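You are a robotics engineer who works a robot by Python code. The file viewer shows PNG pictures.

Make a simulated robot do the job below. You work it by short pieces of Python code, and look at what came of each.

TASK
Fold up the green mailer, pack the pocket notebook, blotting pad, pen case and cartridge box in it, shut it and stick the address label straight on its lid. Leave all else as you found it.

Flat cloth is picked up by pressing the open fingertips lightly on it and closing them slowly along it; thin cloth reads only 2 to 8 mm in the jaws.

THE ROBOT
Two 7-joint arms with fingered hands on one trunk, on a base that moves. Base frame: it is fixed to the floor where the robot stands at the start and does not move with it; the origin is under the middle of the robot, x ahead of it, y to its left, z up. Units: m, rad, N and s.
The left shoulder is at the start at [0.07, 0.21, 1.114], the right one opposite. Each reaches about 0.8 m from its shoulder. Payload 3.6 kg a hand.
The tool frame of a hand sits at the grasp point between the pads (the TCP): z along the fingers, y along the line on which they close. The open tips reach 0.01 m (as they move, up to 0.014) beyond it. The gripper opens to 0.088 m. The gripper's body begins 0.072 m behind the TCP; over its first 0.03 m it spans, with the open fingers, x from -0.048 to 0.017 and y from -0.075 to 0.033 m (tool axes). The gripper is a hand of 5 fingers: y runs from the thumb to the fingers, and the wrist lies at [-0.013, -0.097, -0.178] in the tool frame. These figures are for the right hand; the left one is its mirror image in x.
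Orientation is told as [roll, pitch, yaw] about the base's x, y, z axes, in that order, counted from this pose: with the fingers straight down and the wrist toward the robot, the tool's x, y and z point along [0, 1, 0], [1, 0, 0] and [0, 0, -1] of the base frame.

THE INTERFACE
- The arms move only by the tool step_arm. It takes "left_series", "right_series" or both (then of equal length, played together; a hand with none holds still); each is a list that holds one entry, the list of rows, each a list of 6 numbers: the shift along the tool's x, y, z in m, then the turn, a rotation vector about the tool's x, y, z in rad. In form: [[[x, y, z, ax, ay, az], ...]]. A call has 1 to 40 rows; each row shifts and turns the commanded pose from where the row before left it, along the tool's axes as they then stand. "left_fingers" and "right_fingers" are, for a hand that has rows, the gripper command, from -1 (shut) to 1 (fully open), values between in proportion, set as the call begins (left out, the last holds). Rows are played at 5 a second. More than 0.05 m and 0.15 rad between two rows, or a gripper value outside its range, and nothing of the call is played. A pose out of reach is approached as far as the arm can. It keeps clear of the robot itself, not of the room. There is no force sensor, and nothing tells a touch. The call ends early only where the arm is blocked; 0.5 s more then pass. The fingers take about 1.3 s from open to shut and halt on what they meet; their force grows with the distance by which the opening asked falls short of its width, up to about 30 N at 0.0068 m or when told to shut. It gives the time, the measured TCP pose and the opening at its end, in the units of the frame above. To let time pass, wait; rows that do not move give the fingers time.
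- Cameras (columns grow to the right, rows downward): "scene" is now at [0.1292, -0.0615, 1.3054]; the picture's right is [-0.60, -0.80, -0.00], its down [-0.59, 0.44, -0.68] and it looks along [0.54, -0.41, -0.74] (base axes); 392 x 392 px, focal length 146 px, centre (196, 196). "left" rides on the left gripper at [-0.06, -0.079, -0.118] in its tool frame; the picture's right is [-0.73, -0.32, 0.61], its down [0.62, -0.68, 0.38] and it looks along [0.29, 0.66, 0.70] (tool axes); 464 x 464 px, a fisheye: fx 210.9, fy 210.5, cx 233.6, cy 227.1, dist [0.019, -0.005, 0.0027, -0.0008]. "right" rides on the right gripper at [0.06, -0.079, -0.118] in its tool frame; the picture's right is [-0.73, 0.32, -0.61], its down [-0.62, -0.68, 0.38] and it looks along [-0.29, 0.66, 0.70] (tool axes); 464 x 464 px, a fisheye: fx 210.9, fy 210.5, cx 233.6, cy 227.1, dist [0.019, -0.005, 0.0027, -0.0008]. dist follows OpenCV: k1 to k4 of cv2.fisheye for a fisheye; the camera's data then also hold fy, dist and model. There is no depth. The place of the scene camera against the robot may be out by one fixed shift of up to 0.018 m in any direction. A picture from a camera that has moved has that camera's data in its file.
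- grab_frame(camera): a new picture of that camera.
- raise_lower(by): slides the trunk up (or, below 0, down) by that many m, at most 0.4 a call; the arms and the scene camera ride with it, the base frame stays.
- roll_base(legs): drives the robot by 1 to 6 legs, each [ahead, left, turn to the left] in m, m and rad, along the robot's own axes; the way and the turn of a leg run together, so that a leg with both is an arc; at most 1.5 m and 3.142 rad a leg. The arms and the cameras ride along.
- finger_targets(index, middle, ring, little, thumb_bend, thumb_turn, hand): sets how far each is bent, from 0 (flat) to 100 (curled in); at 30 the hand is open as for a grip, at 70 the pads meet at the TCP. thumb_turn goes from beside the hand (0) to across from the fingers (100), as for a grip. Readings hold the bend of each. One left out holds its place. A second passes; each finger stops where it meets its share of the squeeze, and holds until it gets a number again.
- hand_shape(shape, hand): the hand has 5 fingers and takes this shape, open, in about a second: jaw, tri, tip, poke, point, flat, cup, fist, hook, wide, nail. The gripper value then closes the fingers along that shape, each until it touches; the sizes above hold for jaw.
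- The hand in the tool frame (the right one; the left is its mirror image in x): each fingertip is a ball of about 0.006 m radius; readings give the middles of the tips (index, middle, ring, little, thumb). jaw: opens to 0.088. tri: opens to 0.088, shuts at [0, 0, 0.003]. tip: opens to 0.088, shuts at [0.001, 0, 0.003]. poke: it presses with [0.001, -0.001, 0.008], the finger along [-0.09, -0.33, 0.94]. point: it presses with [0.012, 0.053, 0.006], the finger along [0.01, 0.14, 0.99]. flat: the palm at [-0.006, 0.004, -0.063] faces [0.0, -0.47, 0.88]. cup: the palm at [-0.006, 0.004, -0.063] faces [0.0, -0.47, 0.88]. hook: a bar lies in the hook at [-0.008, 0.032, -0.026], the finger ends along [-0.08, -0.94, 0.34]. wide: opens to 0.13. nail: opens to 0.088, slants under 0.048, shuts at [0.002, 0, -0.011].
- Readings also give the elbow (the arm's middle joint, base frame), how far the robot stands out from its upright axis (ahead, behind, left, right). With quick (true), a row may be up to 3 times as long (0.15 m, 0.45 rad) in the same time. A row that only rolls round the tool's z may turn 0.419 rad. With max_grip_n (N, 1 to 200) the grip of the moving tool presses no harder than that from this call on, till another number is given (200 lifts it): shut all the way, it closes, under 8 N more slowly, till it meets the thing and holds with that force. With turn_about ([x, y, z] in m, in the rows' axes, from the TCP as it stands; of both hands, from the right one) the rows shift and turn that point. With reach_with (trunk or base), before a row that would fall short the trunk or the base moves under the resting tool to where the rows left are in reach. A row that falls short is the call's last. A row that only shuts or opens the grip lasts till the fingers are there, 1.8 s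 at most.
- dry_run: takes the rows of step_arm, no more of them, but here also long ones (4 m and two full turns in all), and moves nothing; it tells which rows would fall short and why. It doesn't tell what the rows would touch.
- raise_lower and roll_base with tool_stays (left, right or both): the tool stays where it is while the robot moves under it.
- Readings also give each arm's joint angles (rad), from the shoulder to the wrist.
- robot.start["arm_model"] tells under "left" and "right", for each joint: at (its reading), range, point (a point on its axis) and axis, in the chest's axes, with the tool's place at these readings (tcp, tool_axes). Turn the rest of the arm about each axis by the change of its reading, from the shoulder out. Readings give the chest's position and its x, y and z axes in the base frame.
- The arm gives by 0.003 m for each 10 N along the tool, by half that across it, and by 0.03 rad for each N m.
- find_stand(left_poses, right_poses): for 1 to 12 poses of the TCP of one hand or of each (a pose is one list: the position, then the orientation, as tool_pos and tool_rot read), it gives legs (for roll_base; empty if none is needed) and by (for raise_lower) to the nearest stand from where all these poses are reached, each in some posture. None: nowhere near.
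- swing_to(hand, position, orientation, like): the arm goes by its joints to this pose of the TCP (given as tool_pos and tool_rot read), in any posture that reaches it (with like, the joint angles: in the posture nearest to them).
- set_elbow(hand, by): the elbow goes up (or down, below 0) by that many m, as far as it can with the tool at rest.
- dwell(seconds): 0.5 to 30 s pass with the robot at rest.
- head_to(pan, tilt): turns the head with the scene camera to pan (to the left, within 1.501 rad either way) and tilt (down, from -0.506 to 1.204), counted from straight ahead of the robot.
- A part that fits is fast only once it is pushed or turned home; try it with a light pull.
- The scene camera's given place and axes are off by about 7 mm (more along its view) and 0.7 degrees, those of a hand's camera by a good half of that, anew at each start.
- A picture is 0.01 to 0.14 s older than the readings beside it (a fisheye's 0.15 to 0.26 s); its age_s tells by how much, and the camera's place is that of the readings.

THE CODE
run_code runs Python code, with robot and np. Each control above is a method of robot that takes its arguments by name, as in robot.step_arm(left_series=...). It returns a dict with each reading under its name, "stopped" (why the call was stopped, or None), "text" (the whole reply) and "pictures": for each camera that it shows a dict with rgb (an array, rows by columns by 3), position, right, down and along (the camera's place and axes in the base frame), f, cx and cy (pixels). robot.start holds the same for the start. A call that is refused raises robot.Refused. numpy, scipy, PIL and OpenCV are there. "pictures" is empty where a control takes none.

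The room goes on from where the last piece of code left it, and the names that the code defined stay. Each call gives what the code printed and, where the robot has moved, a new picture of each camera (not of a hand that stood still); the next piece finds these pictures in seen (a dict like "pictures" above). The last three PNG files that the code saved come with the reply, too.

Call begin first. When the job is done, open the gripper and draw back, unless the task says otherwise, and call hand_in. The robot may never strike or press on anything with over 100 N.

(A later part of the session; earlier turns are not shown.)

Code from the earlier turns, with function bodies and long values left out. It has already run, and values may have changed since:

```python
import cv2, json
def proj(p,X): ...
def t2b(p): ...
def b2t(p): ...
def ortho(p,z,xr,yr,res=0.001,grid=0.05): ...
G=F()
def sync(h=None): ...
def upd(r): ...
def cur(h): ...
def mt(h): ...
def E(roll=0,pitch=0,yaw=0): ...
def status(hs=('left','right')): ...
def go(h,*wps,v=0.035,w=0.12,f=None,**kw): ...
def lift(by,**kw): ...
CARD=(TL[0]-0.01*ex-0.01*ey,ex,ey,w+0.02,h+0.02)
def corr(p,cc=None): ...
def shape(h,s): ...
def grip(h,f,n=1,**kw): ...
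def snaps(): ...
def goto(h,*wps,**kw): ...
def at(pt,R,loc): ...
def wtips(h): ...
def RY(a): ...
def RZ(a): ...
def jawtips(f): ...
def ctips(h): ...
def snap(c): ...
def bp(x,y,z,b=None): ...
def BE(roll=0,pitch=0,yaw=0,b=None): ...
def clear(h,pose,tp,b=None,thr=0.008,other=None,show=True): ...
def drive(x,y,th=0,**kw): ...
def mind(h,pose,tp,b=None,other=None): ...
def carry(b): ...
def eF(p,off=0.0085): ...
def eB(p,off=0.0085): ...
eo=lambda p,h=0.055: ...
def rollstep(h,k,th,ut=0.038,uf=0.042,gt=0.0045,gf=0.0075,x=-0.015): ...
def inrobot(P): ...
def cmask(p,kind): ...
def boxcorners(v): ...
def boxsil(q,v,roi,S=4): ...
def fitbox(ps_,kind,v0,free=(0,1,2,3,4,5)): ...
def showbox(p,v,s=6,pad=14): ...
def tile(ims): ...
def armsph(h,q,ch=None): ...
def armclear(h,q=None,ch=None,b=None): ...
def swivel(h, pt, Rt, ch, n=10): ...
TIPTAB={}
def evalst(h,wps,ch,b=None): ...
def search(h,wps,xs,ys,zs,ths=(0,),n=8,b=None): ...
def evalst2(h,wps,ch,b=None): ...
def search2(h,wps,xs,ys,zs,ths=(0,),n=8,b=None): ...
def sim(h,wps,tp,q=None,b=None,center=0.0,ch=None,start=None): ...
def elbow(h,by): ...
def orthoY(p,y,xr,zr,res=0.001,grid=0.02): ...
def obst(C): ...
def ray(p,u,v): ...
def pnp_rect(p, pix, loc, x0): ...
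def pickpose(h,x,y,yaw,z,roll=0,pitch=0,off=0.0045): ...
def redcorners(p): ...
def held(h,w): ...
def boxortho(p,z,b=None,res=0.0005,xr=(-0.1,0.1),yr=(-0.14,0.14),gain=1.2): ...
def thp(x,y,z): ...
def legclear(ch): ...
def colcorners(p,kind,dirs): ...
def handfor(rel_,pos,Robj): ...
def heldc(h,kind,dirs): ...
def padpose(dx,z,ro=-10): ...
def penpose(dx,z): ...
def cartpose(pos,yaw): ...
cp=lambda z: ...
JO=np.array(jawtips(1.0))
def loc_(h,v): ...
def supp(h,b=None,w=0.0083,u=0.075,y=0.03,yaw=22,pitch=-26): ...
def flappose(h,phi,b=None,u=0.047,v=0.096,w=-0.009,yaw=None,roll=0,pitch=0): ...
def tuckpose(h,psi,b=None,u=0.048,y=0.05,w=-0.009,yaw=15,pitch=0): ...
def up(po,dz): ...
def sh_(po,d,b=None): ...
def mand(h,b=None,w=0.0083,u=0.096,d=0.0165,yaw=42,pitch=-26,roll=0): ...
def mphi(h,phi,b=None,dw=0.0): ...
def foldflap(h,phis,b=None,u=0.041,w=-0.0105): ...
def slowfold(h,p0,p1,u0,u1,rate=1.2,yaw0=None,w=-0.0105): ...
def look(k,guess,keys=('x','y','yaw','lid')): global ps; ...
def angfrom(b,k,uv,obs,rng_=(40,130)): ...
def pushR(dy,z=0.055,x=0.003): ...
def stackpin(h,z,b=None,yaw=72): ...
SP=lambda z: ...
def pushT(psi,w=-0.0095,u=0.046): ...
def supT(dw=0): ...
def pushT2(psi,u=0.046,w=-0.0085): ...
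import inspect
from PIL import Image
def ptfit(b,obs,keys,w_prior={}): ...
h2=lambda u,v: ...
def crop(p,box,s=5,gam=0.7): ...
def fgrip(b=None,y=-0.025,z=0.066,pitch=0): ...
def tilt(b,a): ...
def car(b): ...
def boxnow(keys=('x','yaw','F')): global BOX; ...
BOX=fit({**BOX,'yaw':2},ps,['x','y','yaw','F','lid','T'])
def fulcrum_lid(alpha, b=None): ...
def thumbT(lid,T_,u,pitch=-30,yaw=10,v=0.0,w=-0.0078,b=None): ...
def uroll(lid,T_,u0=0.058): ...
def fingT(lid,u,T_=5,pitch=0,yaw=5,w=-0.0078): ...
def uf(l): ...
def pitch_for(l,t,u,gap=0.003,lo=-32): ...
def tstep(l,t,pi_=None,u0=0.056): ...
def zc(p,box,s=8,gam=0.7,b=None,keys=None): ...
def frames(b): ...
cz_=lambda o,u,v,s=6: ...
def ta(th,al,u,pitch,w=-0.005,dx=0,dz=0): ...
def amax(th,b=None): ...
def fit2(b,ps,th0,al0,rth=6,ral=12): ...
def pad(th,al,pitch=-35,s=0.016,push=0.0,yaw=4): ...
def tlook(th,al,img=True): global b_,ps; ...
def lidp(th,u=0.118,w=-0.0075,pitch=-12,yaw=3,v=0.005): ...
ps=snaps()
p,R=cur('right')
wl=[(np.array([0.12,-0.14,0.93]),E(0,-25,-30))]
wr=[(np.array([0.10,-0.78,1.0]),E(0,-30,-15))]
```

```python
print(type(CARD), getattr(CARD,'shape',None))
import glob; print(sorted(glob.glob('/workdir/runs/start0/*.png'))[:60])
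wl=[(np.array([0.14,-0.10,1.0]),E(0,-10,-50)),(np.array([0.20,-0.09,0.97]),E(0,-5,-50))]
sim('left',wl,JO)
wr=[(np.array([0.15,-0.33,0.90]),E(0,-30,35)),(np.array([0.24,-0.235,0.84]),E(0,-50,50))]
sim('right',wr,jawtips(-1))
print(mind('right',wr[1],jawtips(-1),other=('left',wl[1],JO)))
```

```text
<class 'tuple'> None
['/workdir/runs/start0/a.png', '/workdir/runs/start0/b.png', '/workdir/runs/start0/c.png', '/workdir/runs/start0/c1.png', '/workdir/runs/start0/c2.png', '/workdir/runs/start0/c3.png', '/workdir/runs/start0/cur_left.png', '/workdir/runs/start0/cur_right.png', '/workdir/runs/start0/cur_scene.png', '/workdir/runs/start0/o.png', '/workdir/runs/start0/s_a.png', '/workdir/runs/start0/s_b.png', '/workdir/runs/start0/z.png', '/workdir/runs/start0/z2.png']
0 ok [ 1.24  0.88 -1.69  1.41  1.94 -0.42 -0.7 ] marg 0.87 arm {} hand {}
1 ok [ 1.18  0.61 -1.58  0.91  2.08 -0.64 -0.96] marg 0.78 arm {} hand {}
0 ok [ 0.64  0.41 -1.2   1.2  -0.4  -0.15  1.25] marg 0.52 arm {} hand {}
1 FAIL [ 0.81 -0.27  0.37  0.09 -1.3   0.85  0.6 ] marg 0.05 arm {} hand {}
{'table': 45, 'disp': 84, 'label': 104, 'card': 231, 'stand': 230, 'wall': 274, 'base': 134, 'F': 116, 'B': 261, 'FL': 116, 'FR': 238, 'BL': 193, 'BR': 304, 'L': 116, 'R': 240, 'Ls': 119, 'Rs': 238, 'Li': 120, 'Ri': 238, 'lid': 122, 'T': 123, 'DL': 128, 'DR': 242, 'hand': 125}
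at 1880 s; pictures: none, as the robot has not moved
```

```python
goto('left',(np.array([0.10,-0.16,1.06]),E(0,-10,-50)))
goto('right',(np.array([0.10,-0.43,1.02]),E(0,-20,20)))
drive(-0.42,-0.20,0)
lift(-0.09)
upd(robot.dwell(seconds=0.7)); sync(); status()
wl=[(np.array([0.20,-0.09,0.97]),E(0,-5,-50))]
sim('left',wl,JO)
wr=[(np.array([0.15,-0.28,0.88]),E(0,-35,35)),(np.array([0.215,-0.215,0.83]),E(0,-50,45))]
sim('right',wr,jawtips(-1))
print(mind('right',wr[1],jawtips(-1),other=('left',wl[0],JO)))
```

```text
left t-pos [ 0.0977 -0.1592  1.0603] rpy [ -0.1 -10.  -50.2] err mm [-2.3  0.8  0.3] rot err [-0.   0.1 -0.3] w 0.0002 q [1.555, 0.913, -1.976, 1.773, 1.459, -0.342, 0.014] elb [-0.17  0.14  1.34]
right t-pos [ 0.1009 -0.4312  1.0209] rpy [ -0.  -19.9  20.3] err mm [ 0.9 -1.2  0.9] rot err [-0.   0.1  0.3] w 0.0801 q [0.81, 0.86, -1.283, 1.927, 0.162, -0.773, 1.094] elb [-0.21 -0.73  1.21]
base [-0.4245 -0.201   0.008 ] chest [-0.4194 -0.1992  1.3526] []
left t-pos [ 0.1219 -0.0549  0.9709] rpy [ -0.1  -9.9 -50.1] err mm [0. 0. 0.] rot err [0. 0. 0.] w 0.0002 q [1.555, 0.911, -1.976, 1.772, 1.461, -0.344, 0.014] elb [-0.14  0.24  1.25]
right t-pos [ 0.1244 -0.3253  0.9309] rpy [  0.1 -20.1  19.8] err mm [0. 0. 0.] rot err [0. 0. 0.] w 0.0801 q [0.806, 0.86, -1.281, 1.93, 0.155, -0.782, 1.107] elb [-0.18 -0.62  1.12]
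0 ok [ 1.51  0.61 -1.87  1.35  1.77 -0.51 -0.26] marg 0.60 arm {} hand {}
0 ok [ 0.57  0.68 -1.11  1.58 -0.31 -0.2   1.2 ] marg 0.65 arm {} hand {}
1 ok [ 0.58  0.11 -0.62  0.64 -0.5   0.62  0.83] marg 0.51 arm {'table': 47} hand {'table': 35}
{'table': 35, 'disp': 66, 'label': 84, 'card': 270, 'stand': 263, 'wall': 302, 'base': 156, 'F': 146, 'B': 289, 'FL': 146, 'FR': 280, 'BL': 222, 'BR': 338, 'L': 145, 'R': 282, 'Ls': 149, 'Rs': 281, 'Li': 150, 'Ri': 281, 'lid': 152, 'T': 154, 'DL': 158, 'DR': 284, 'hand': 118}
at 1893 s; pictures: scene, right, left
```

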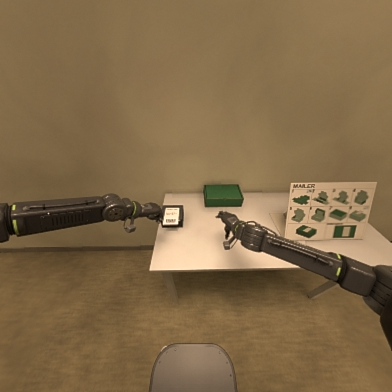

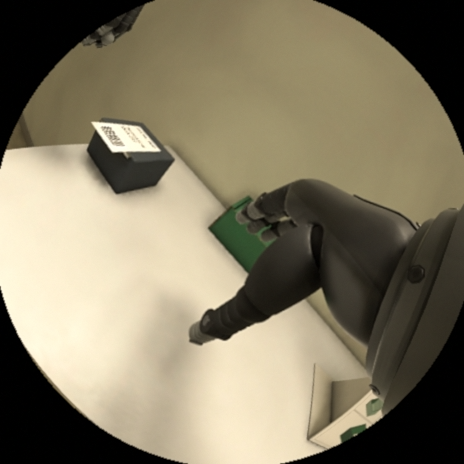

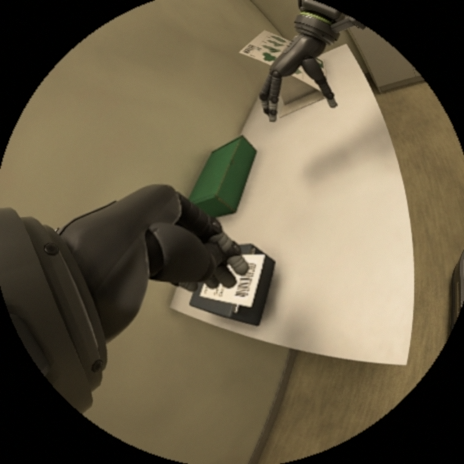

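```python
grip('right',-1)
goto('right',*wr,v=0.02)
goto('left',(np.array([0.22,-0.135,0.97]),E(0,-5,-50)),v=0.02)
ps=snaps(); psL=ps
crop(ps[2],(60,130,260,330),5,0.7).save('c1.png')
ortho(corr(ps[1]),0.856,(0.16,0.37),(-0.17,0.02),0.0003,0.02).save('c2.png')
```

```text
right t-pos [ 0.2152 -0.2149  0.8316] rpy [  0.  -49.7  45. ] err mm [0.2 0.1 1.6] rot err [-0.2  0.2 -0. ] w 0.0 q [0.588, 0.131, -0.684, 0.665, -0.428, 0.59, 0.81] elb [-0.16 -0.43  1.02]
left t-pos [ 0.2202 -0.1332  0.9701] rpy [ -0.1  -5.  -49.8] err mm [0.2 1.8 0.1] rot err [-0.   0.1  0.2] w 0.0002 q [1.489, 0.473, -1.848, 1.215, 1.784, -0.525, -0.241] elb [-0.07  0.13  1.23]
at 1905 s; pictures: scene, right, left, c1.png, c2.png
```

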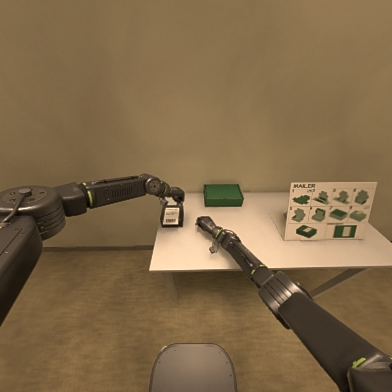

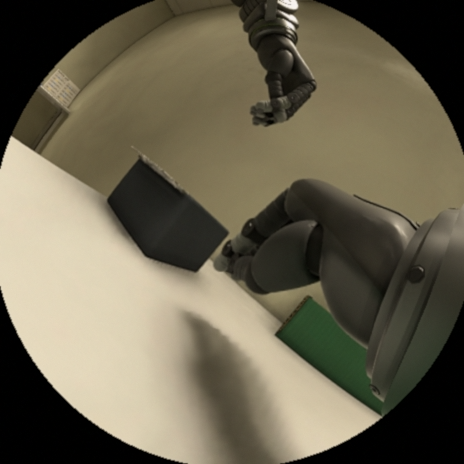

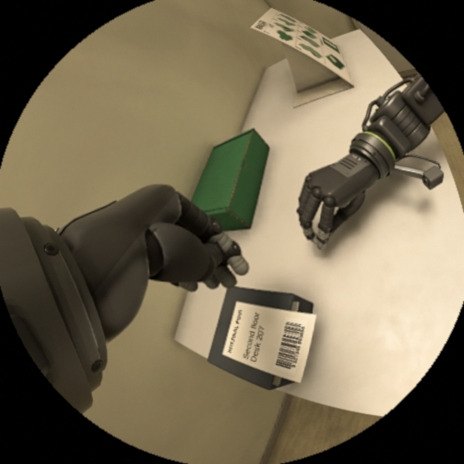

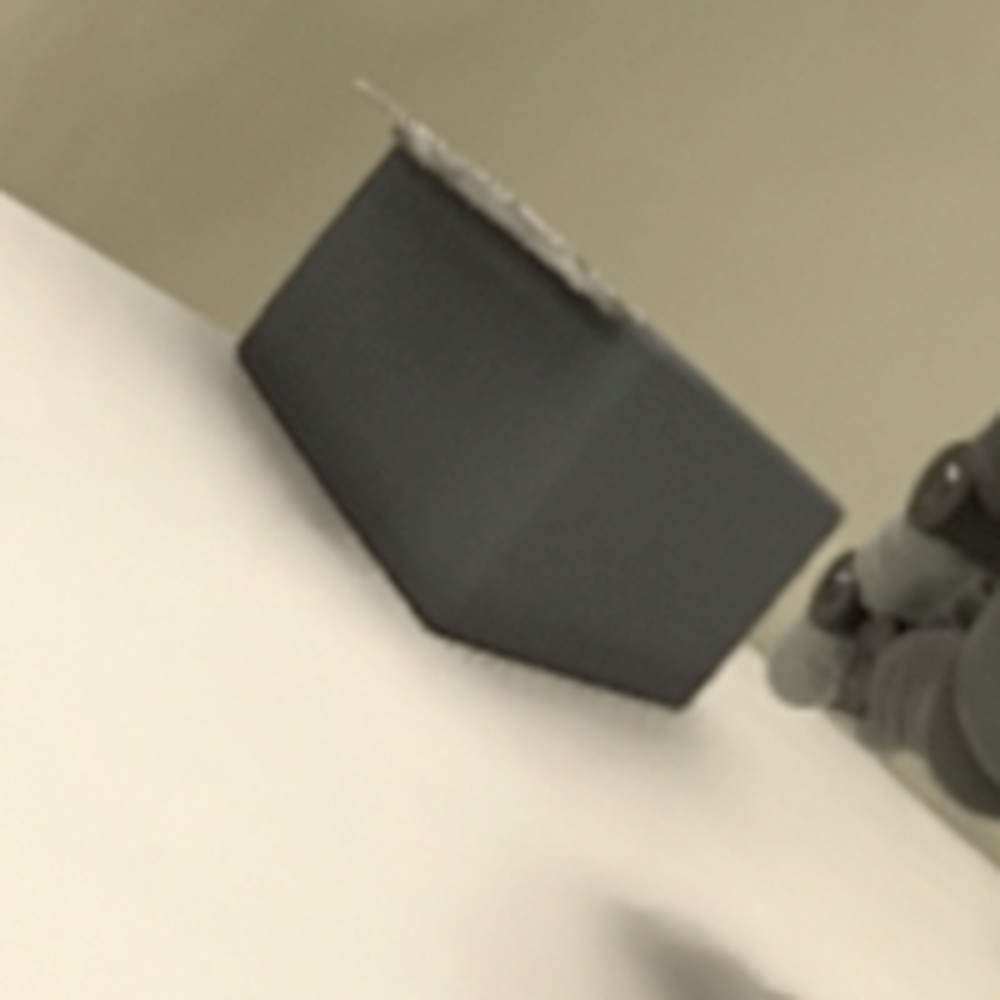

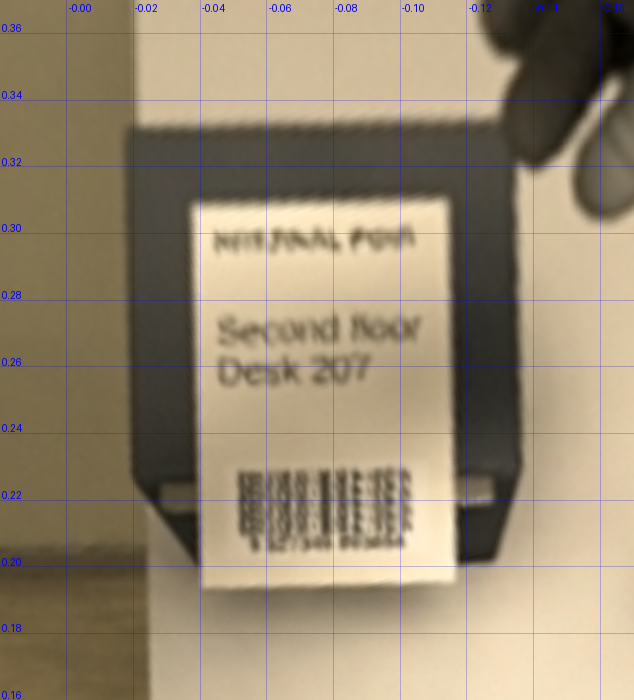

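```python
def tri2(obs):
    A=np.zeros((3,3)); B_=np.zeros(3); rs=[ray(p,*uv) for p,uv in obs]
    for o,d in rs: Pm=np.eye(3)-np.outer(d,d); A+=Pm; B_+=Pm@o
    X=np.linalg.solve(A,B_); return X,[round(float(np.linalg.norm(np.cross(X-o,d)))*1000,1) for o,d in rs]
def o2px(p,u,v,z=0.856): return proj(corr(p),t2b(np.array([[0.37-v*0.0003,0.02-u*0.0003,z]])))[0]
cs=[o2px(ps[1],*uv) for uv in ((202,588),(456,582),(448,198),(192,204))]
print(np.round(cs,1))
print(tri2([(ps[1],cs[0]),(ps[2],(60+358.5/5-0.4,130+81/5-0.4))]))
LLOC=np.array([[-0.058,0.0385,0],[-0.058,-0.0385,0],[0.058,-0.0385,0],[0.058,0.0385,0]])
print(pnp_rect(ps[1],cs,LLOC,[0.25,-0.077,0.856,0,0,1]))
print(b2t(corr(ps[2])['position']))
Image.fromarray(orthoY(corr(ps[2]),-0.041,(0.15,0.35),(0.78,0.90),res=0.00025,grid=0.01)).save('c1.png')
crop(ps[2],(120,135,200,205),13,0.7).save('c2.png')
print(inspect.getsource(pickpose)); print(type(TIPTAB), list(TIPTAB.keys()) if isinstance(TIPTAB,dict) else '')
print(ctips('right'),ctips('left'))
```

```text
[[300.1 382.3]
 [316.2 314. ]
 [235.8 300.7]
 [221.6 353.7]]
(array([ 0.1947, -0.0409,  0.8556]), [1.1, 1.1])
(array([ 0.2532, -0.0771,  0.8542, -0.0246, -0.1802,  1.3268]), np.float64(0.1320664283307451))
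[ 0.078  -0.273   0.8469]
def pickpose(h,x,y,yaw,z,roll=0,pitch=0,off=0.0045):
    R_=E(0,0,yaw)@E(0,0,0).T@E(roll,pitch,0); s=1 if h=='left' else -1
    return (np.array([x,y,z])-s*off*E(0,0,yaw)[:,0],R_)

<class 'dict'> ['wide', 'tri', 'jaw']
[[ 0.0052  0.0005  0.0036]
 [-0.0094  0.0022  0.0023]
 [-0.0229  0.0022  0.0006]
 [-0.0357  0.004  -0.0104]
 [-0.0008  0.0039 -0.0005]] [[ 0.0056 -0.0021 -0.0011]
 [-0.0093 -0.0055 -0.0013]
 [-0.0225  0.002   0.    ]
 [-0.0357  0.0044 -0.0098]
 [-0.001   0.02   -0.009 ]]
at 1905 s; pictures: c1.png, c2.png
```

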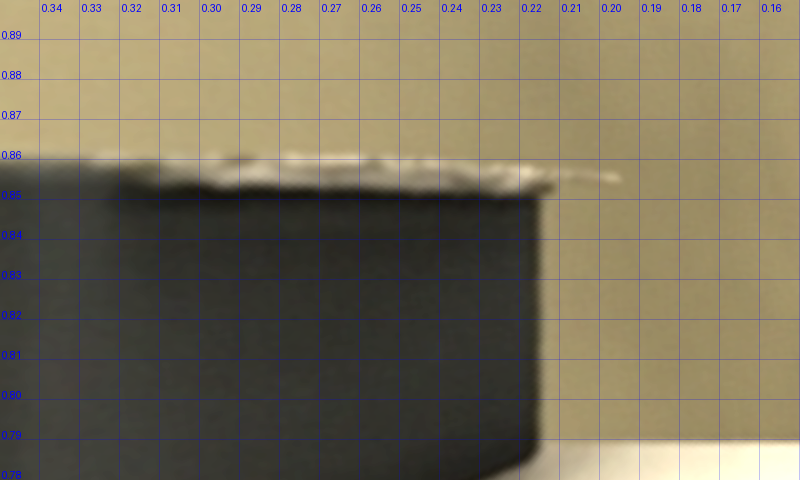

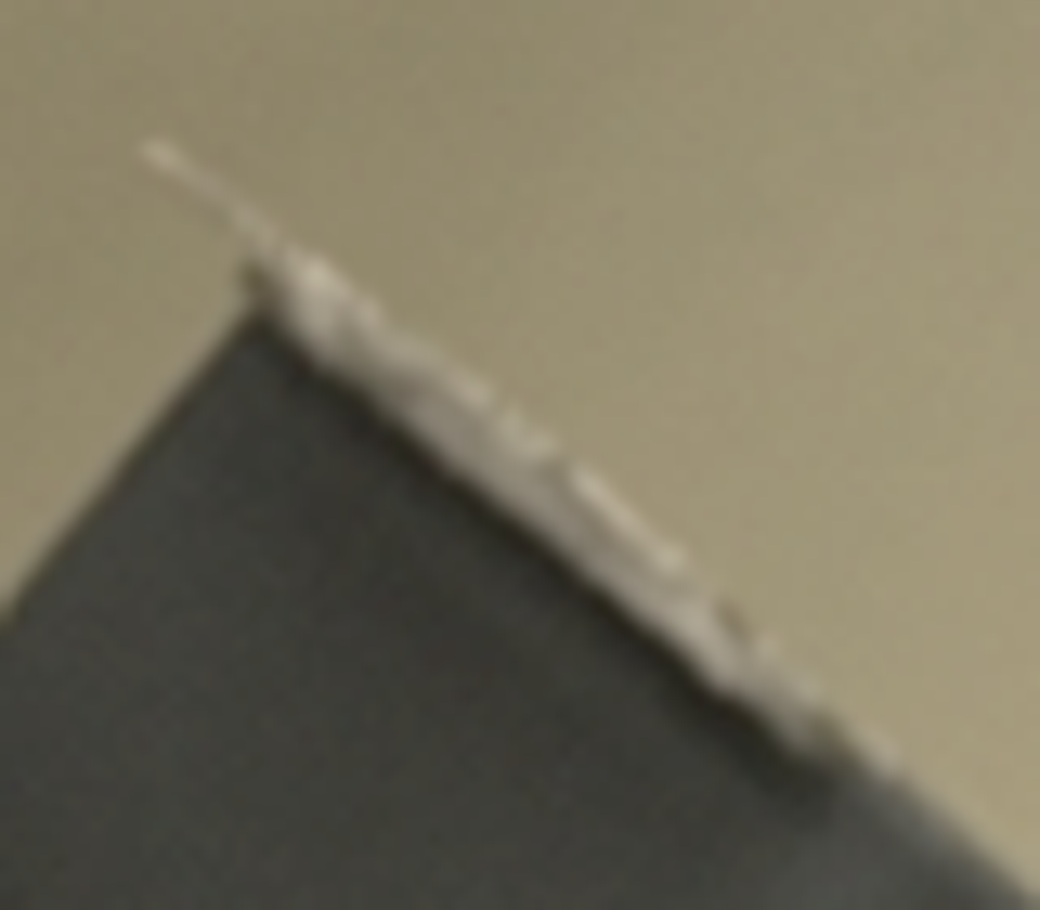

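```python
LAB=dict(c=np.array([0.2532,-0.0771,0.855]),yaw=1.33)
goto('right',(np.array([0.15,-0.27,0.88]),E(0,-50,25)),v=0.02)
ims=[]
for shp in ('jaw','tri','tip'):
    shape('right',shp)
    grip('right',-0.5,n=2); t1=ctips('right').copy()
    grip('right',-1,n=6,max_grip_n=6); upd(robot.dwell(seconds=1.0))
    print(shp,G.r['right_grip_width'],G.r['right_bend']); print(np.hstack([t1,ctips('right')]).round(4))
    pl=snap('left'); u,v=proj(corr(pl),t2b(mt('right')[0][None]))[0]
    ims.append(np.array(crop(pl,(int(u)-35,int(v)-55,int(u)+65,int(v)+35),6)))
    grip('right',0,n=1)
Image.fromarray(np.hstack(ims)).save('c1.png')
```

```text
right t-pos [ 0.151  -0.2711  0.8787] rpy [ -0.1 -50.2  24.9] err mm [ 1.  -1.1 -1.3] rot err [ 0.  -0.2 -0.1] w 0.0 q [0.105, 0.264, -0.45, 1.527, -0.445, 0.016, 0.724] elb [-0.29 -0.47  0.97]
jaw 0.0 [70.0, 71.0, 71.0, 71.0, 70.0, 100.0]
[[ 0.0046  0.0152  0.0027  0.0043  0.0008  0.0024]
 [-0.0102  0.0164  0.0029 -0.0095  0.001   0.0034]
 [-0.0232  0.0163  0.0002 -0.023   0.0031  0.0009]
 [-0.0362  0.0187 -0.0094 -0.0365  0.0046 -0.01  ]
 [ 0.0005 -0.0176  0.0014 -0.001  -0.0048  0.0015]]
tri 0.0 [70.0, 71.0, 98.0, 99.0, 70.0, 100.0]
[[ 0.0075  0.0162  0.0038  0.0083  0.0017  0.0033]
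 [-0.0078  0.0165  0.0033 -0.0085  0.0029  0.0025]
 [-0.0211 -0.0065 -0.0475 -0.0217 -0.0047 -0.0504]
 [-0.0313 -0.0073 -0.0526 -0.0314 -0.0067 -0.0545]
 [ 0.0003 -0.0177  0.0035  0.0003 -0.003   0.0026]]
tip 0.0004 [70.0, 100.0, 100.0, 100.0, 70.0, 100.0]
[[ 0.0009  0.0167  0.0032  0.002   0.0037  0.0039]
 [-0.0078 -0.0026 -0.0399 -0.0076 -0.0012 -0.0492]
 [-0.0205 -0.0057 -0.0474 -0.0207 -0.0039 -0.0546]
 [-0.0301 -0.0068 -0.0528 -0.0312 -0.0039 -0.0588]
 [ 0.0001 -0.0178  0.0035 -0.0007 -0.004   0.0017]]
at 1930 s; pictures: scene, right, c1.png
```

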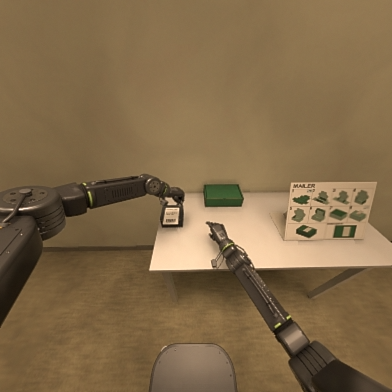

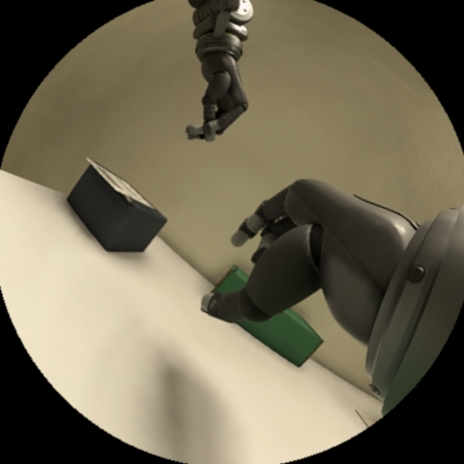

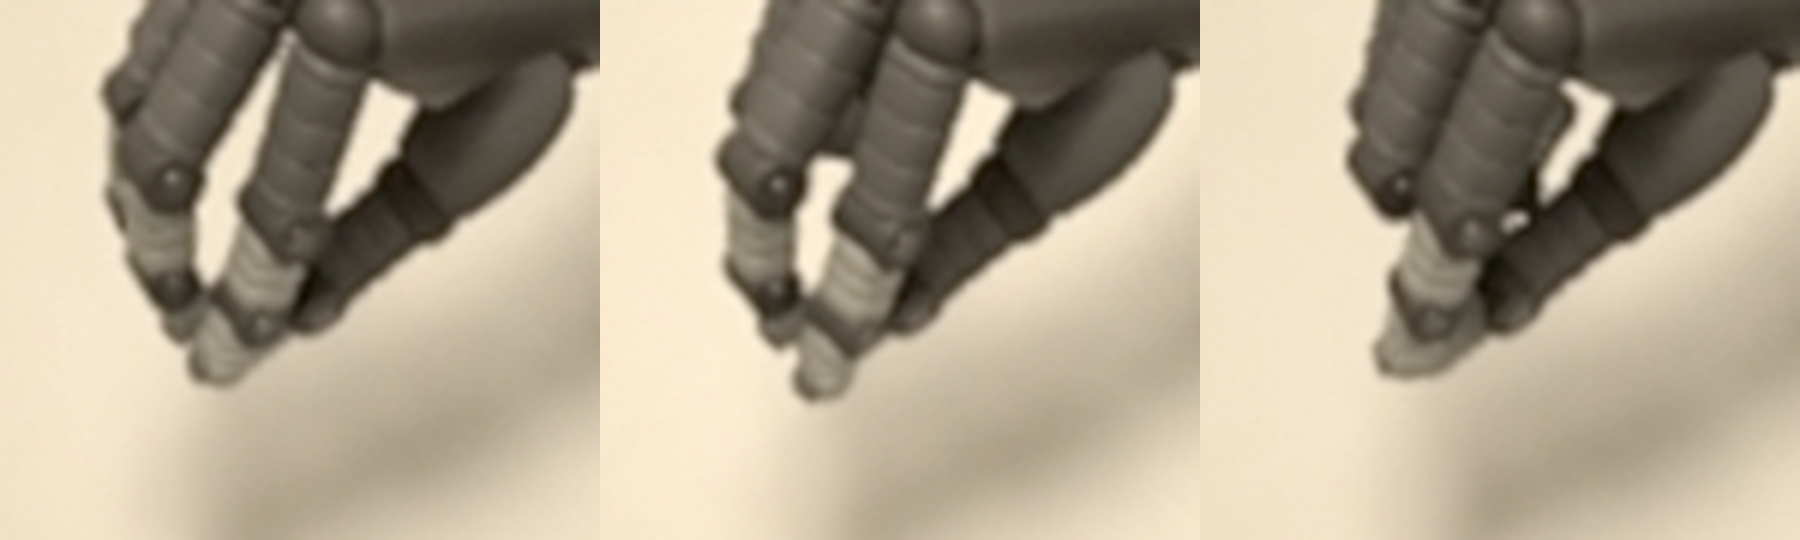

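```python
shape('right','tri'); grip('right',-0.45)
TRI=ctips('right').copy()
def labpose(c,yaw,pitch=-63,inset=0.011,dz=0.0):
    e=np.array(c)+RZ(yaw)@np.array([-0.058+inset,0,dz]); return at(e,E(0,pitch,yaw),[0,-0.001,0.003])
pk=labpose(LAB['c'],LAB['yaw'])
print(pk[0]); clear('right',pk,TRI,BOX,thr=0.03)
Wp_=[sh_(pk,[-0.05,0,0]),pk,up(pk,0.08)]
print('pick'); res=search2('right',Wp_,[-0.50,-0.44,-0.38],[-0.1,0.0,0.1],[1.15,1.22,1.3],b=BOX,n=6)
pl_=labpose(bp(0,0,0.076),BOX['yaw'],dz=0.03)
print('place'); res=search2('right',[up(pl_,0.06),pl_],[-0.30,-0.24,-0.18],[-0.24,-0.32,-0.38],[1.15,1.22,1.3],b=BOX,n=6)
tk=(bp(0.02,0.003,0.082),BE(0,-25,-45))
clear('left',tk,jawtips(-1),BOX,thr=0.04,other=('right',pl_,TRI))
print('tack'); res=search2('left',[up(tk,0.06),tk],[-0.30,-0.24,-0.18],[-0.24,-0.32,-0.38],[1.15,1.22,1.3],b=BOX,n=6)
```

```text
[ 0.204  -0.0782  0.8573]
table: wrist 29 | disp: index_tip 14, middle_tip 14, middle 21, index 21 | label: thumb_tip 6, thumb 6, index_tip 7, middle_tip 8
pick
0.2 (-0.5, -0.1, 1.15, 0) [0.3, 0.42, 0.41] {'card': 447, 'box': 333, 'wall': 449, 'table': 30, 'disp': 133} [ 0.82  0.15 -1.43  1.18 -1.03 -1.12  1.96] elb [-0.2  -0.33  0.95]
0.2 (-0.5, 0.0, 1.22, 0) [0.32, 0.31, 0.23] {'card': 546, 'box': 333, 'wall': 449, 'table': 30, 'disp': 133} [ 0.29 -0.08 -0.28  1.08  0.64  0.45 -0.63] elb [-0.32 -0.18  0.94]
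0.2 (-0.5, 0.1, 1.15, 0) [0.44, 0.47, 0.3] {'card': 546, 'box': 333, 'wall': 449, 'table': 30, 'disp': 133} [ 0.21  0.04 -0.09  1.45  0.61  0.11 -0.55] elb [-0.34 -0.12  0.86]
0.2 (-0.5, 0.1, 1.22, 0) [0.64, 0.6, 0.54] {'card': 546, 'box': 333, 'wall': 449, 'table': 30, 'disp': 133} [ 0.3   0.24 -0.45  1.16  0.97  0.48 -0.62] elb [-0.32 -0.17  0.94]
0.2 (-0.44, -0.1, 1.15, 0) [0.23, 0.33, 0.32] {'card': 399, 'box': 333, 'wall': 449, 'table': 30, 'disp': 133} [ 0.66  0.23 -1.35  1.44 -1.12 -1.18  1.8 ] elb [-0.18 -0.35  0.91]
0.2 (-0.44, -0.1, 1.22, 0) [0.4, 0.33, 0.35] {'card': 503, 'box': 333, 'wall': 449, 'table': 30, 'disp': 133} [ 0.33  0.   -0.85  1.15  1.39  0.83 -1.13] elb [-0.25 -0.29  0.94]
place
0.42 (-0.3, -0.32, 1.15, 0) [0.67, 0.62] {'card': 156, 'box': 89, 'wall': 239, 'table': 63, 'disp': 229} [ 0.73  0.26 -0.88  1.34 -1.02 -0.71  1.62] elb [-0.02 -0.59  0.94]
0.42 (-0.3, -0.38, 1.15, 0) [0.48, 0.5] {'card': 133, 'box': 90, 'wall': 239, 'table': 63, 'disp': 229} [ 0.94  0.2  -1.23  1.23 -0.9  -0.93  1.77] elb [ 0.02 -0.62  0.98]
0.42 (-0.24, -0.24, 1.15, 0) [0.7, 0.76] {'card': 152, 'box': 90, 'wall': 239, 'table': 63, 'disp': 229} [ 0.53  0.54 -0.79  1.71 -0.93 -0.71  1.55] elb [-0.02 -0.59  0.93]
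0.42 (-0.24, -0.24, 1.3, 0) [0.49, 0.51] {'card': 208, 'box': 89, 'wall': 239, 'table': 63, 'disp': 229} [ 0.26  0.08 -0.28  1.21  0.76  0.37 -0.61] elb [-0.07 -0.47  1.01]
0.42 (-0.24, -0.32, 1.15, 0) [0.44, 0.47] {'card': 112, 'box': 90, 'wall': 239, 'table': 63, 'disp': 229} [ 0.76  0.45 -1.13  1.63 -0.89 -0.97  1.63] elb [ 0.04 -0.64  0.95]
0.42 (-0.24, -0.38, 1.15, 0) [0.44, 0.47] {'card': 102, 'box': 90, 'wall': 239, 'table': 63, 'disp': 229} [ 0.72  0.26 -1.08  1.53 -0.96 -0.98  1.55] elb [ 0.04 -0.64  0.93]
wall: ring 26, little 26, little_tip 30, middle 33 | B: ring 26, ring_tip 26, little_tip 26, little 29 | lid: thumb_tip -4, thumb 0, middle_tip 1, index_tip 1 | hand: thumb 11, camera 14, palm 21, flange 35
tack
0.42 (-0.24, -0.32, 1.15, 0) [0.49, 0.42] {'card': 348, 'box': 63, 'wall': 96, 'table': 139, 'disp': 128} [ 1.5   0.08 -1.89  0.77  2.13 -0.23 -0.41] elb [ 0.14 -0.11  1.12]
0.42 (-0.24, -0.38, 1.15, 0) [0.51, 0.52] {'card': 348, 'box': 63, 'wall': 96, 'table': 139, 'disp': 131} [ 1.54  0.24 -1.94  0.9   2.36 -0.21 -0.62] elb [ 0.13 -0.12  1.13]
0.42 (-0.18, -0.32, 1.15, 0) [0.54, 0.63] {'card': 348, 'box': 63, 'wall': 96, 'table': 139, 'disp': 128} [ 1.62  0.25 -2.02  1.24  0.74 -0.19  1.11] elb [ 0.19 -0.06  1.15]
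0.42 (-0.18, -0.32, 1.22, 0) [0.62, 0.56] {'card': 348, 'box': 63, 'wall': 96, 'table': 139, 'disp': 133} [ 1.42  0.22 -1.93  1.11  0.53 -0.16  1.15] elb [ 0.19 -0.07  1.16]
0.42 (-0.18, -0.38, 1.15, 0) [0.54, 0.65] {'card': 348, 'box': 63, 'wall': 96, 'table': 139, 'disp': 130} [ 1.63  0.4  -2.03  1.34  0.84 -0.14  0.95] elb [ 0.18 -0.07  1.16]
0.42 (-0.18, -0.38, 1.22, 0) [0.65, 0.72] {'card': 348, 'box': 63, 'wall': 96, 'table': 139, 'disp': 135} [ 1.42  0.38 -1.92  1.21  0.64 -0.11  0.97] elb [ 0.18 -0.08  1.17]
at 1933 s; pictures: scene, right
```

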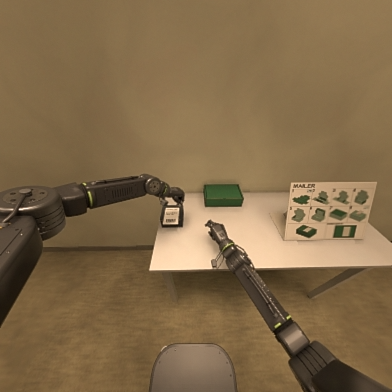

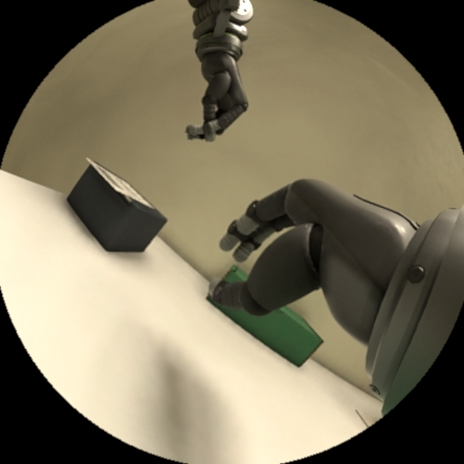

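```python
wr=[(np.array([0.12,-0.36,1.03]),E(0,-45,10))]
wl=[(np.array([0.16,-0.12,1.08]),E(0,-5,-50))]
sim('right',wr,TRI); sim('left',wl,jawtips(-1))
goto('right',*wr,v=0.025); goto('left',*wl,v=0.025)
drive(-0.47,-0.02,0)
lift(1.16-b2t(G.r['chest position'])[2]); upd(robot.dwell(seconds=0.7)); sync(); status(); print(b2t(G.r['chest position']))
pre=sh_(pk,[-0.05,0,0])
sim('right',[up(pre,0.04),pre,pk,up(pk,0.08)],TRI)
wl=[(np.array([0.22,0.03,0.99]),E(0,-5,-60)),(np.array([0.27,-0.05,0.99]),E(0,-5,-65))]
sim('left',wl,jawtips(-1))
```

```text
0 ok [ 0.1   0.59 -0.41  2.17 -0.2  -0.71  0.77] marg 0.35 arm {} hand {}
0 ok [ 1.78  0.67 -1.91  1.64  1.67 -0.63  0.08] marg 0.65 arm {} hand {}
right t-pos [ 0.1213 -0.3611  1.031 ] rpy [ -0.3 -45.4  10.1] err mm [ 1.3 -1.1  1. ] rot err [-0.2 -0.5 -0.1] w 0.0255 q [0.098, 0.592, -0.417, 2.175, -0.227, -0.714, 0.782] elb [-0.3  -0.57  1.01]
left t-pos [ 0.1611 -0.1199  1.0795] rpy [  0.2  -4.5 -50.3] err mm [ 1.1  0.1 -0.5] rot err [ 0.5  0.1 -0.3] w 0.0002 q [1.794, 0.679, -1.911, 1.644, 1.681, -0.637, 0.068] elb [-0.1   0.19  1.31]
base [-0.4671 -0.0233 -0.002 ] chest [-0.4636 -0.0207  1.2596] []
left t-pos [0.1165 0.0581 0.9818] rpy [  0.2  -4.5 -50.3] err mm [0. 0. 0.] rot err [0. 0. 0.] w 0.0002 q [1.792, 0.677, -1.915, 1.644, 1.679, -0.632, 0.07] elb [-0.14  0.36  1.21]
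right t-pos [ 0.0765 -0.1823  0.9309] rpy [ -0.5 -45.2  10.1] err mm [0. 0. 0.] rot err [0. 0. 0.] w 0.0255 q [0.11, 0.606, -0.428, 2.176, -0.227, -0.723, 0.799] elb [-0.34 -0.4   0.91]
[-0.463  -0.0221  1.1612]
0 ok [ 0.11 -0.22 -0.2   1.6  -1.76 -0.17  1.54] marg 0.18 arm {'table': 79} hand {}
1 ok [ 0.16 -0.04 -0.38  1.47 -1.88 -0.38  1.86] marg 0.29 arm {'table': 40} hand {'table': 38, 'label': 23}
2 ok [ 0.34 -0.03 -0.42  1.24 -1.91 -0.42  1.98] marg 0.36 arm {'table': 30} hand {'table': 29, 'disp': 14, 'label': 6}
3 ok [ 0.29 -0.25 -0.15  1.5  -1.28 -0.17  1.05] marg 0.14 arm {'table': 50} hand {'disp': 25, 'label': -5}
0 ok [ 1.6   0.29 -1.65  0.81  2.07 -0.93 -0.69] marg 0.49 arm {} hand {}
1 FAIL [ 1.5   0.01 -1.42  0.46  1.94 -1.04 -0.83] marg 0.28 arm {} hand {}
at 1944 s; pictures: scene, right, left
```

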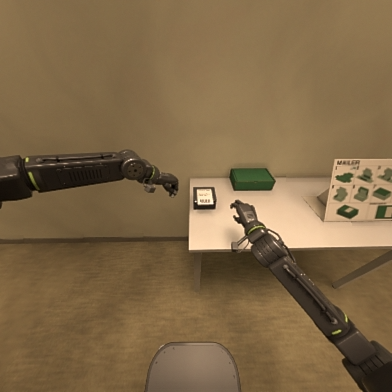

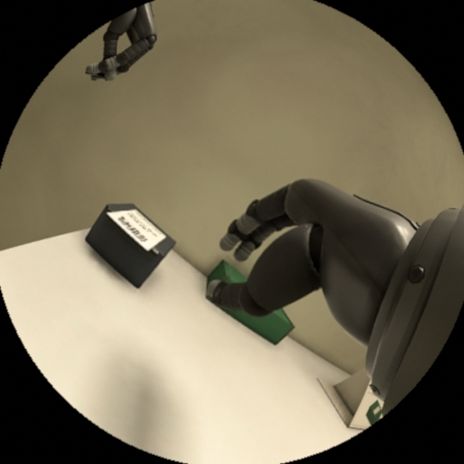

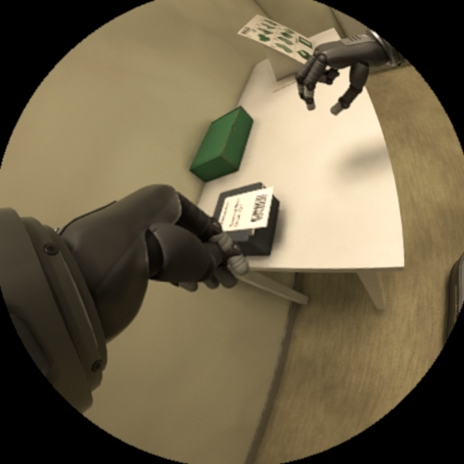

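```python
elbow('right',0.07); sync('right')
sim('right',[up(pre,0.04),pre,pk,up(pk,0.08)],TRI)
wl=[(np.array([0.21,0.0,0.98]),E(0,-5,-58)),(np.array([0.245,-0.04,0.97]),E(0,-5,-58))]
sim('left',wl,jawtips(-1))
for po in (pre,pk,up(pk,0.06)): print(mind('left',wl[1],jawtips(-1),other=('right',po,TRI))['hand'])
```

```text
right t-pos [ 0.0775 -0.1824  0.931 ] rpy [ -0.3 -45.3  10.1] err mm [ 1.  -0.1  0.1] rot err [ 0.1 -0.   0. ] w 0.0255 q [0.393, 0.89, -0.827, 2.18, -0.407, -0.846, 1.293] elb [-0.29 -0.46  0.98]
{'card': 464, 'box': 428, 'wall': 567, 'table': 171, 'disp': 286}
0 ok [ 0.42  0.31 -0.87  1.6  -1.22 -0.81  1.64] marg 0.40 arm {'table': 79} hand {}
1 ok [ 0.41  0.29 -0.91  1.47 -1.37 -0.81  1.81] marg 0.60 arm {'table': 40} hand {'table': 38, 'label': 23}
2 ok [ 0.54  0.22 -0.91  1.24 -1.4  -0.76  1.93] marg 0.62 arm {'table': 30} hand {'table': 29, 'disp': 14, 'label': 6}
3 ok [ 0.56  0.25 -0.82  1.5  -1.11 -0.74  1.55] marg 0.63 arm {'table': 50} hand {'disp': 25, 'label': -5}
0 ok [ 1.6   0.27 -1.69  0.89  2.01 -0.84 -0.54] marg 0.57 arm {} hand {}
1 FAIL [ 1.53 -0.17 -1.52  0.09  2.08 -1.03 -0.92] marg 0.05 arm {} hand {}
103
69
33
at 1945 s; pictures: scene
```

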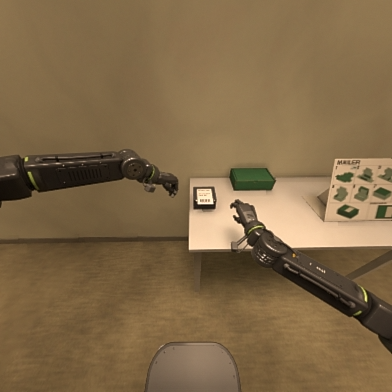

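```python
wl=[(np.array([0.225,0.055,0.91]),E(0,-22,-48))]
sim('left',wl,jawtips(-1)); print([mind('left',wl[0],jawtips(-1),other=('right',po,TRI))['hand'] for po in (pre,pk,up(pk,0.06))])
goto('left',*wl,v=0.02)
pre=sh_(pk,[-0.04,0,0])
goto('right',up(sh_(pre,[-0.02,0,0]),0.04),pre,v=0.015,w=0.08)
print(armclear('right'))
ps=snaps()
def marks(p,pts,s=2,box=None,gam=0.8):
    box=box or (0,0,p['rgb'].shape[1],p['rgb'].shape[0]); im=np.array(crop(p,box,s,gam))
    for X in pts:
        uv=(proj(corr(p),t2b(np.array(X)))-np.array(box[:2])+0.5)*s-0.5
        if len(X)>5: cv2.polylines(im,[np.round(uv*16).astype(np.int32)],True,(255,0,255),1,cv2.LINE_AA,4)
        else:
            for a in uv: cv2.circle(im,(int(round(a[0])),int(round(a[1]))),3,(0,255,255),1)
    return im
def labpoly(c,R_):
    P_=np.vstack([np.linspace(LLOC[i],LLOC[(i+1)%4],8) for i in range(4)]); return P_@R_.T+c
LP_=labpoly(LAB['c'],RZ(LAB['yaw']))
Image.fromarray(np.hstack([marks(ps[1],[LP_,wtips('right')],5,(190,110,370,290)),marks(ps[2],[LP_,wtips('right')],5,(110,130,290,310))])).save('c1.png')
print(wtips('right').round(4))
```

```text
0 ok [ 1.35  0.52 -1.58  1.1   1.98 -0.41 -0.62] marg 0.67 arm {} hand {}
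[124, 105, 98]
left t-pos [0.2254 0.0549 0.911 ] rpy [ -0.3 -22.3 -48.1] err mm [ 0.4 -0.1  1. ] rot err [-0.5  0.  -0.2] w 0.0002 q [1.333, 0.529, -1.545, 1.121, 1.946, -0.424, -0.604] elb [-0.13  0.32  1.09]
right t-pos [ 0.1628 -0.0788  0.8546] rpy [  0.2 -62.9   1.4] err mm [-1.2  0.4 -2.7] rot err [0.1 0.1 0.3] w 0.0255 q [0.447, 0.291, -0.935, 1.438, -1.349, -0.826, 1.833] elb [-0.25 -0.3   0.9 ]
{'card': 490, 'box': 371, 'wall': 491, 'table': 37, 'disp': 175}
[[ 0.1729 -0.0717  0.8687]
 [ 0.1737 -0.0854  0.8697]
 [ 0.1202 -0.1018  0.8706]
 [ 0.1145 -0.111   0.8726]
 [ 0.1564 -0.0794  0.8378]]
at 1951 s; pictures: scene, right, left, c1.png
```

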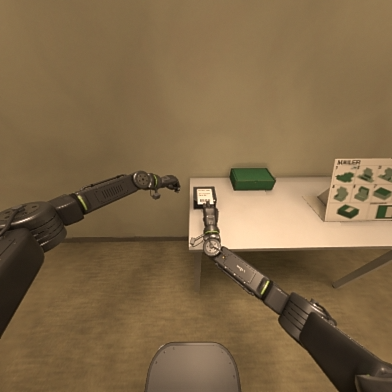

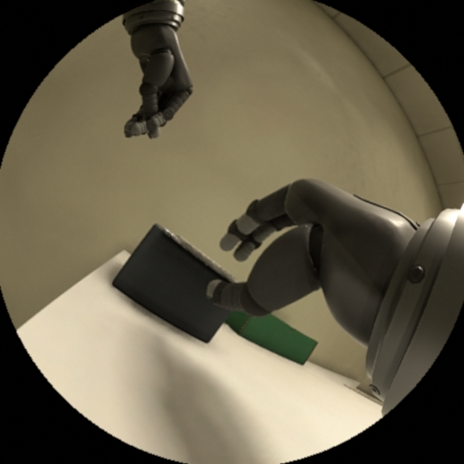

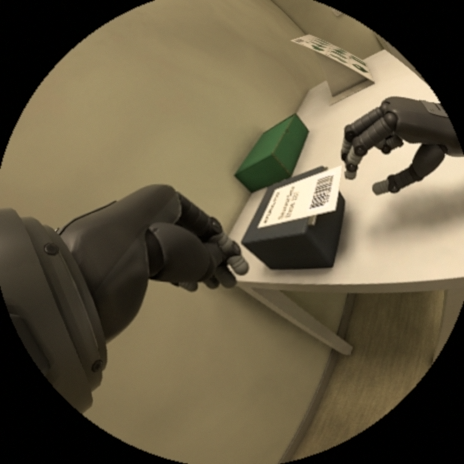

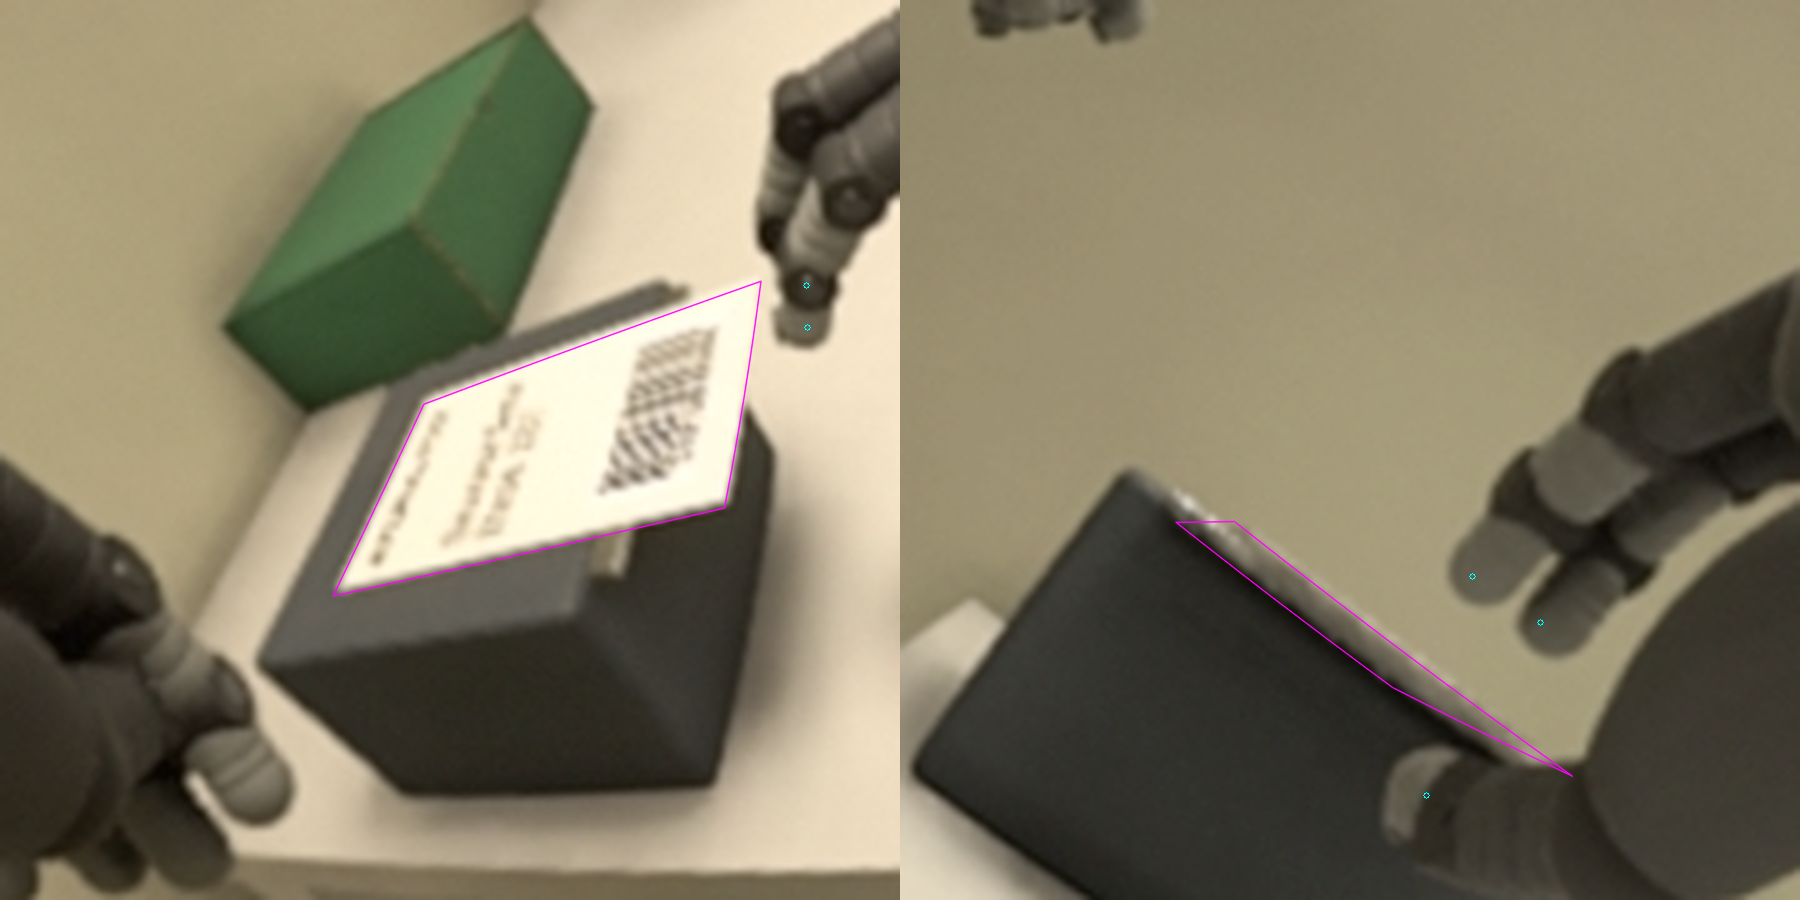

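```python
pk=labpose(LAB['c'],LAB['yaw'],inset=0.013)
goto('right',pk,v=0.005)
ps=snaps()
Image.fromarray(np.hstack([marks(ps[1],[LP_,wtips('right')],5,(190,110,370,290)),marks(ps[2],[LP_,wtips('right')],5,(110,130,290,310))])).save('c1.png')
print(wtips('right').round(4))
```

```text
right t-pos [ 0.2048 -0.079   0.8575] rpy [ -0.1 -63.3   1.5] err mm [-1.2 -0.8  0.2] rot err [-0.  -0.3  0.1] w 0.0255 q [0.552, 0.227, -0.932, 1.248, -1.391, -0.773, 1.932] elb [-0.22 -0.28  0.91]
[[ 0.2148 -0.0719  0.8716]
 [ 0.2155 -0.0856  0.8727]
 [ 0.162  -0.1018  0.8733]
 [ 0.1563 -0.1109  0.8753]
 [ 0.1985 -0.0795  0.8407]]
at 1954 s; pictures: scene, right, c1.png
```

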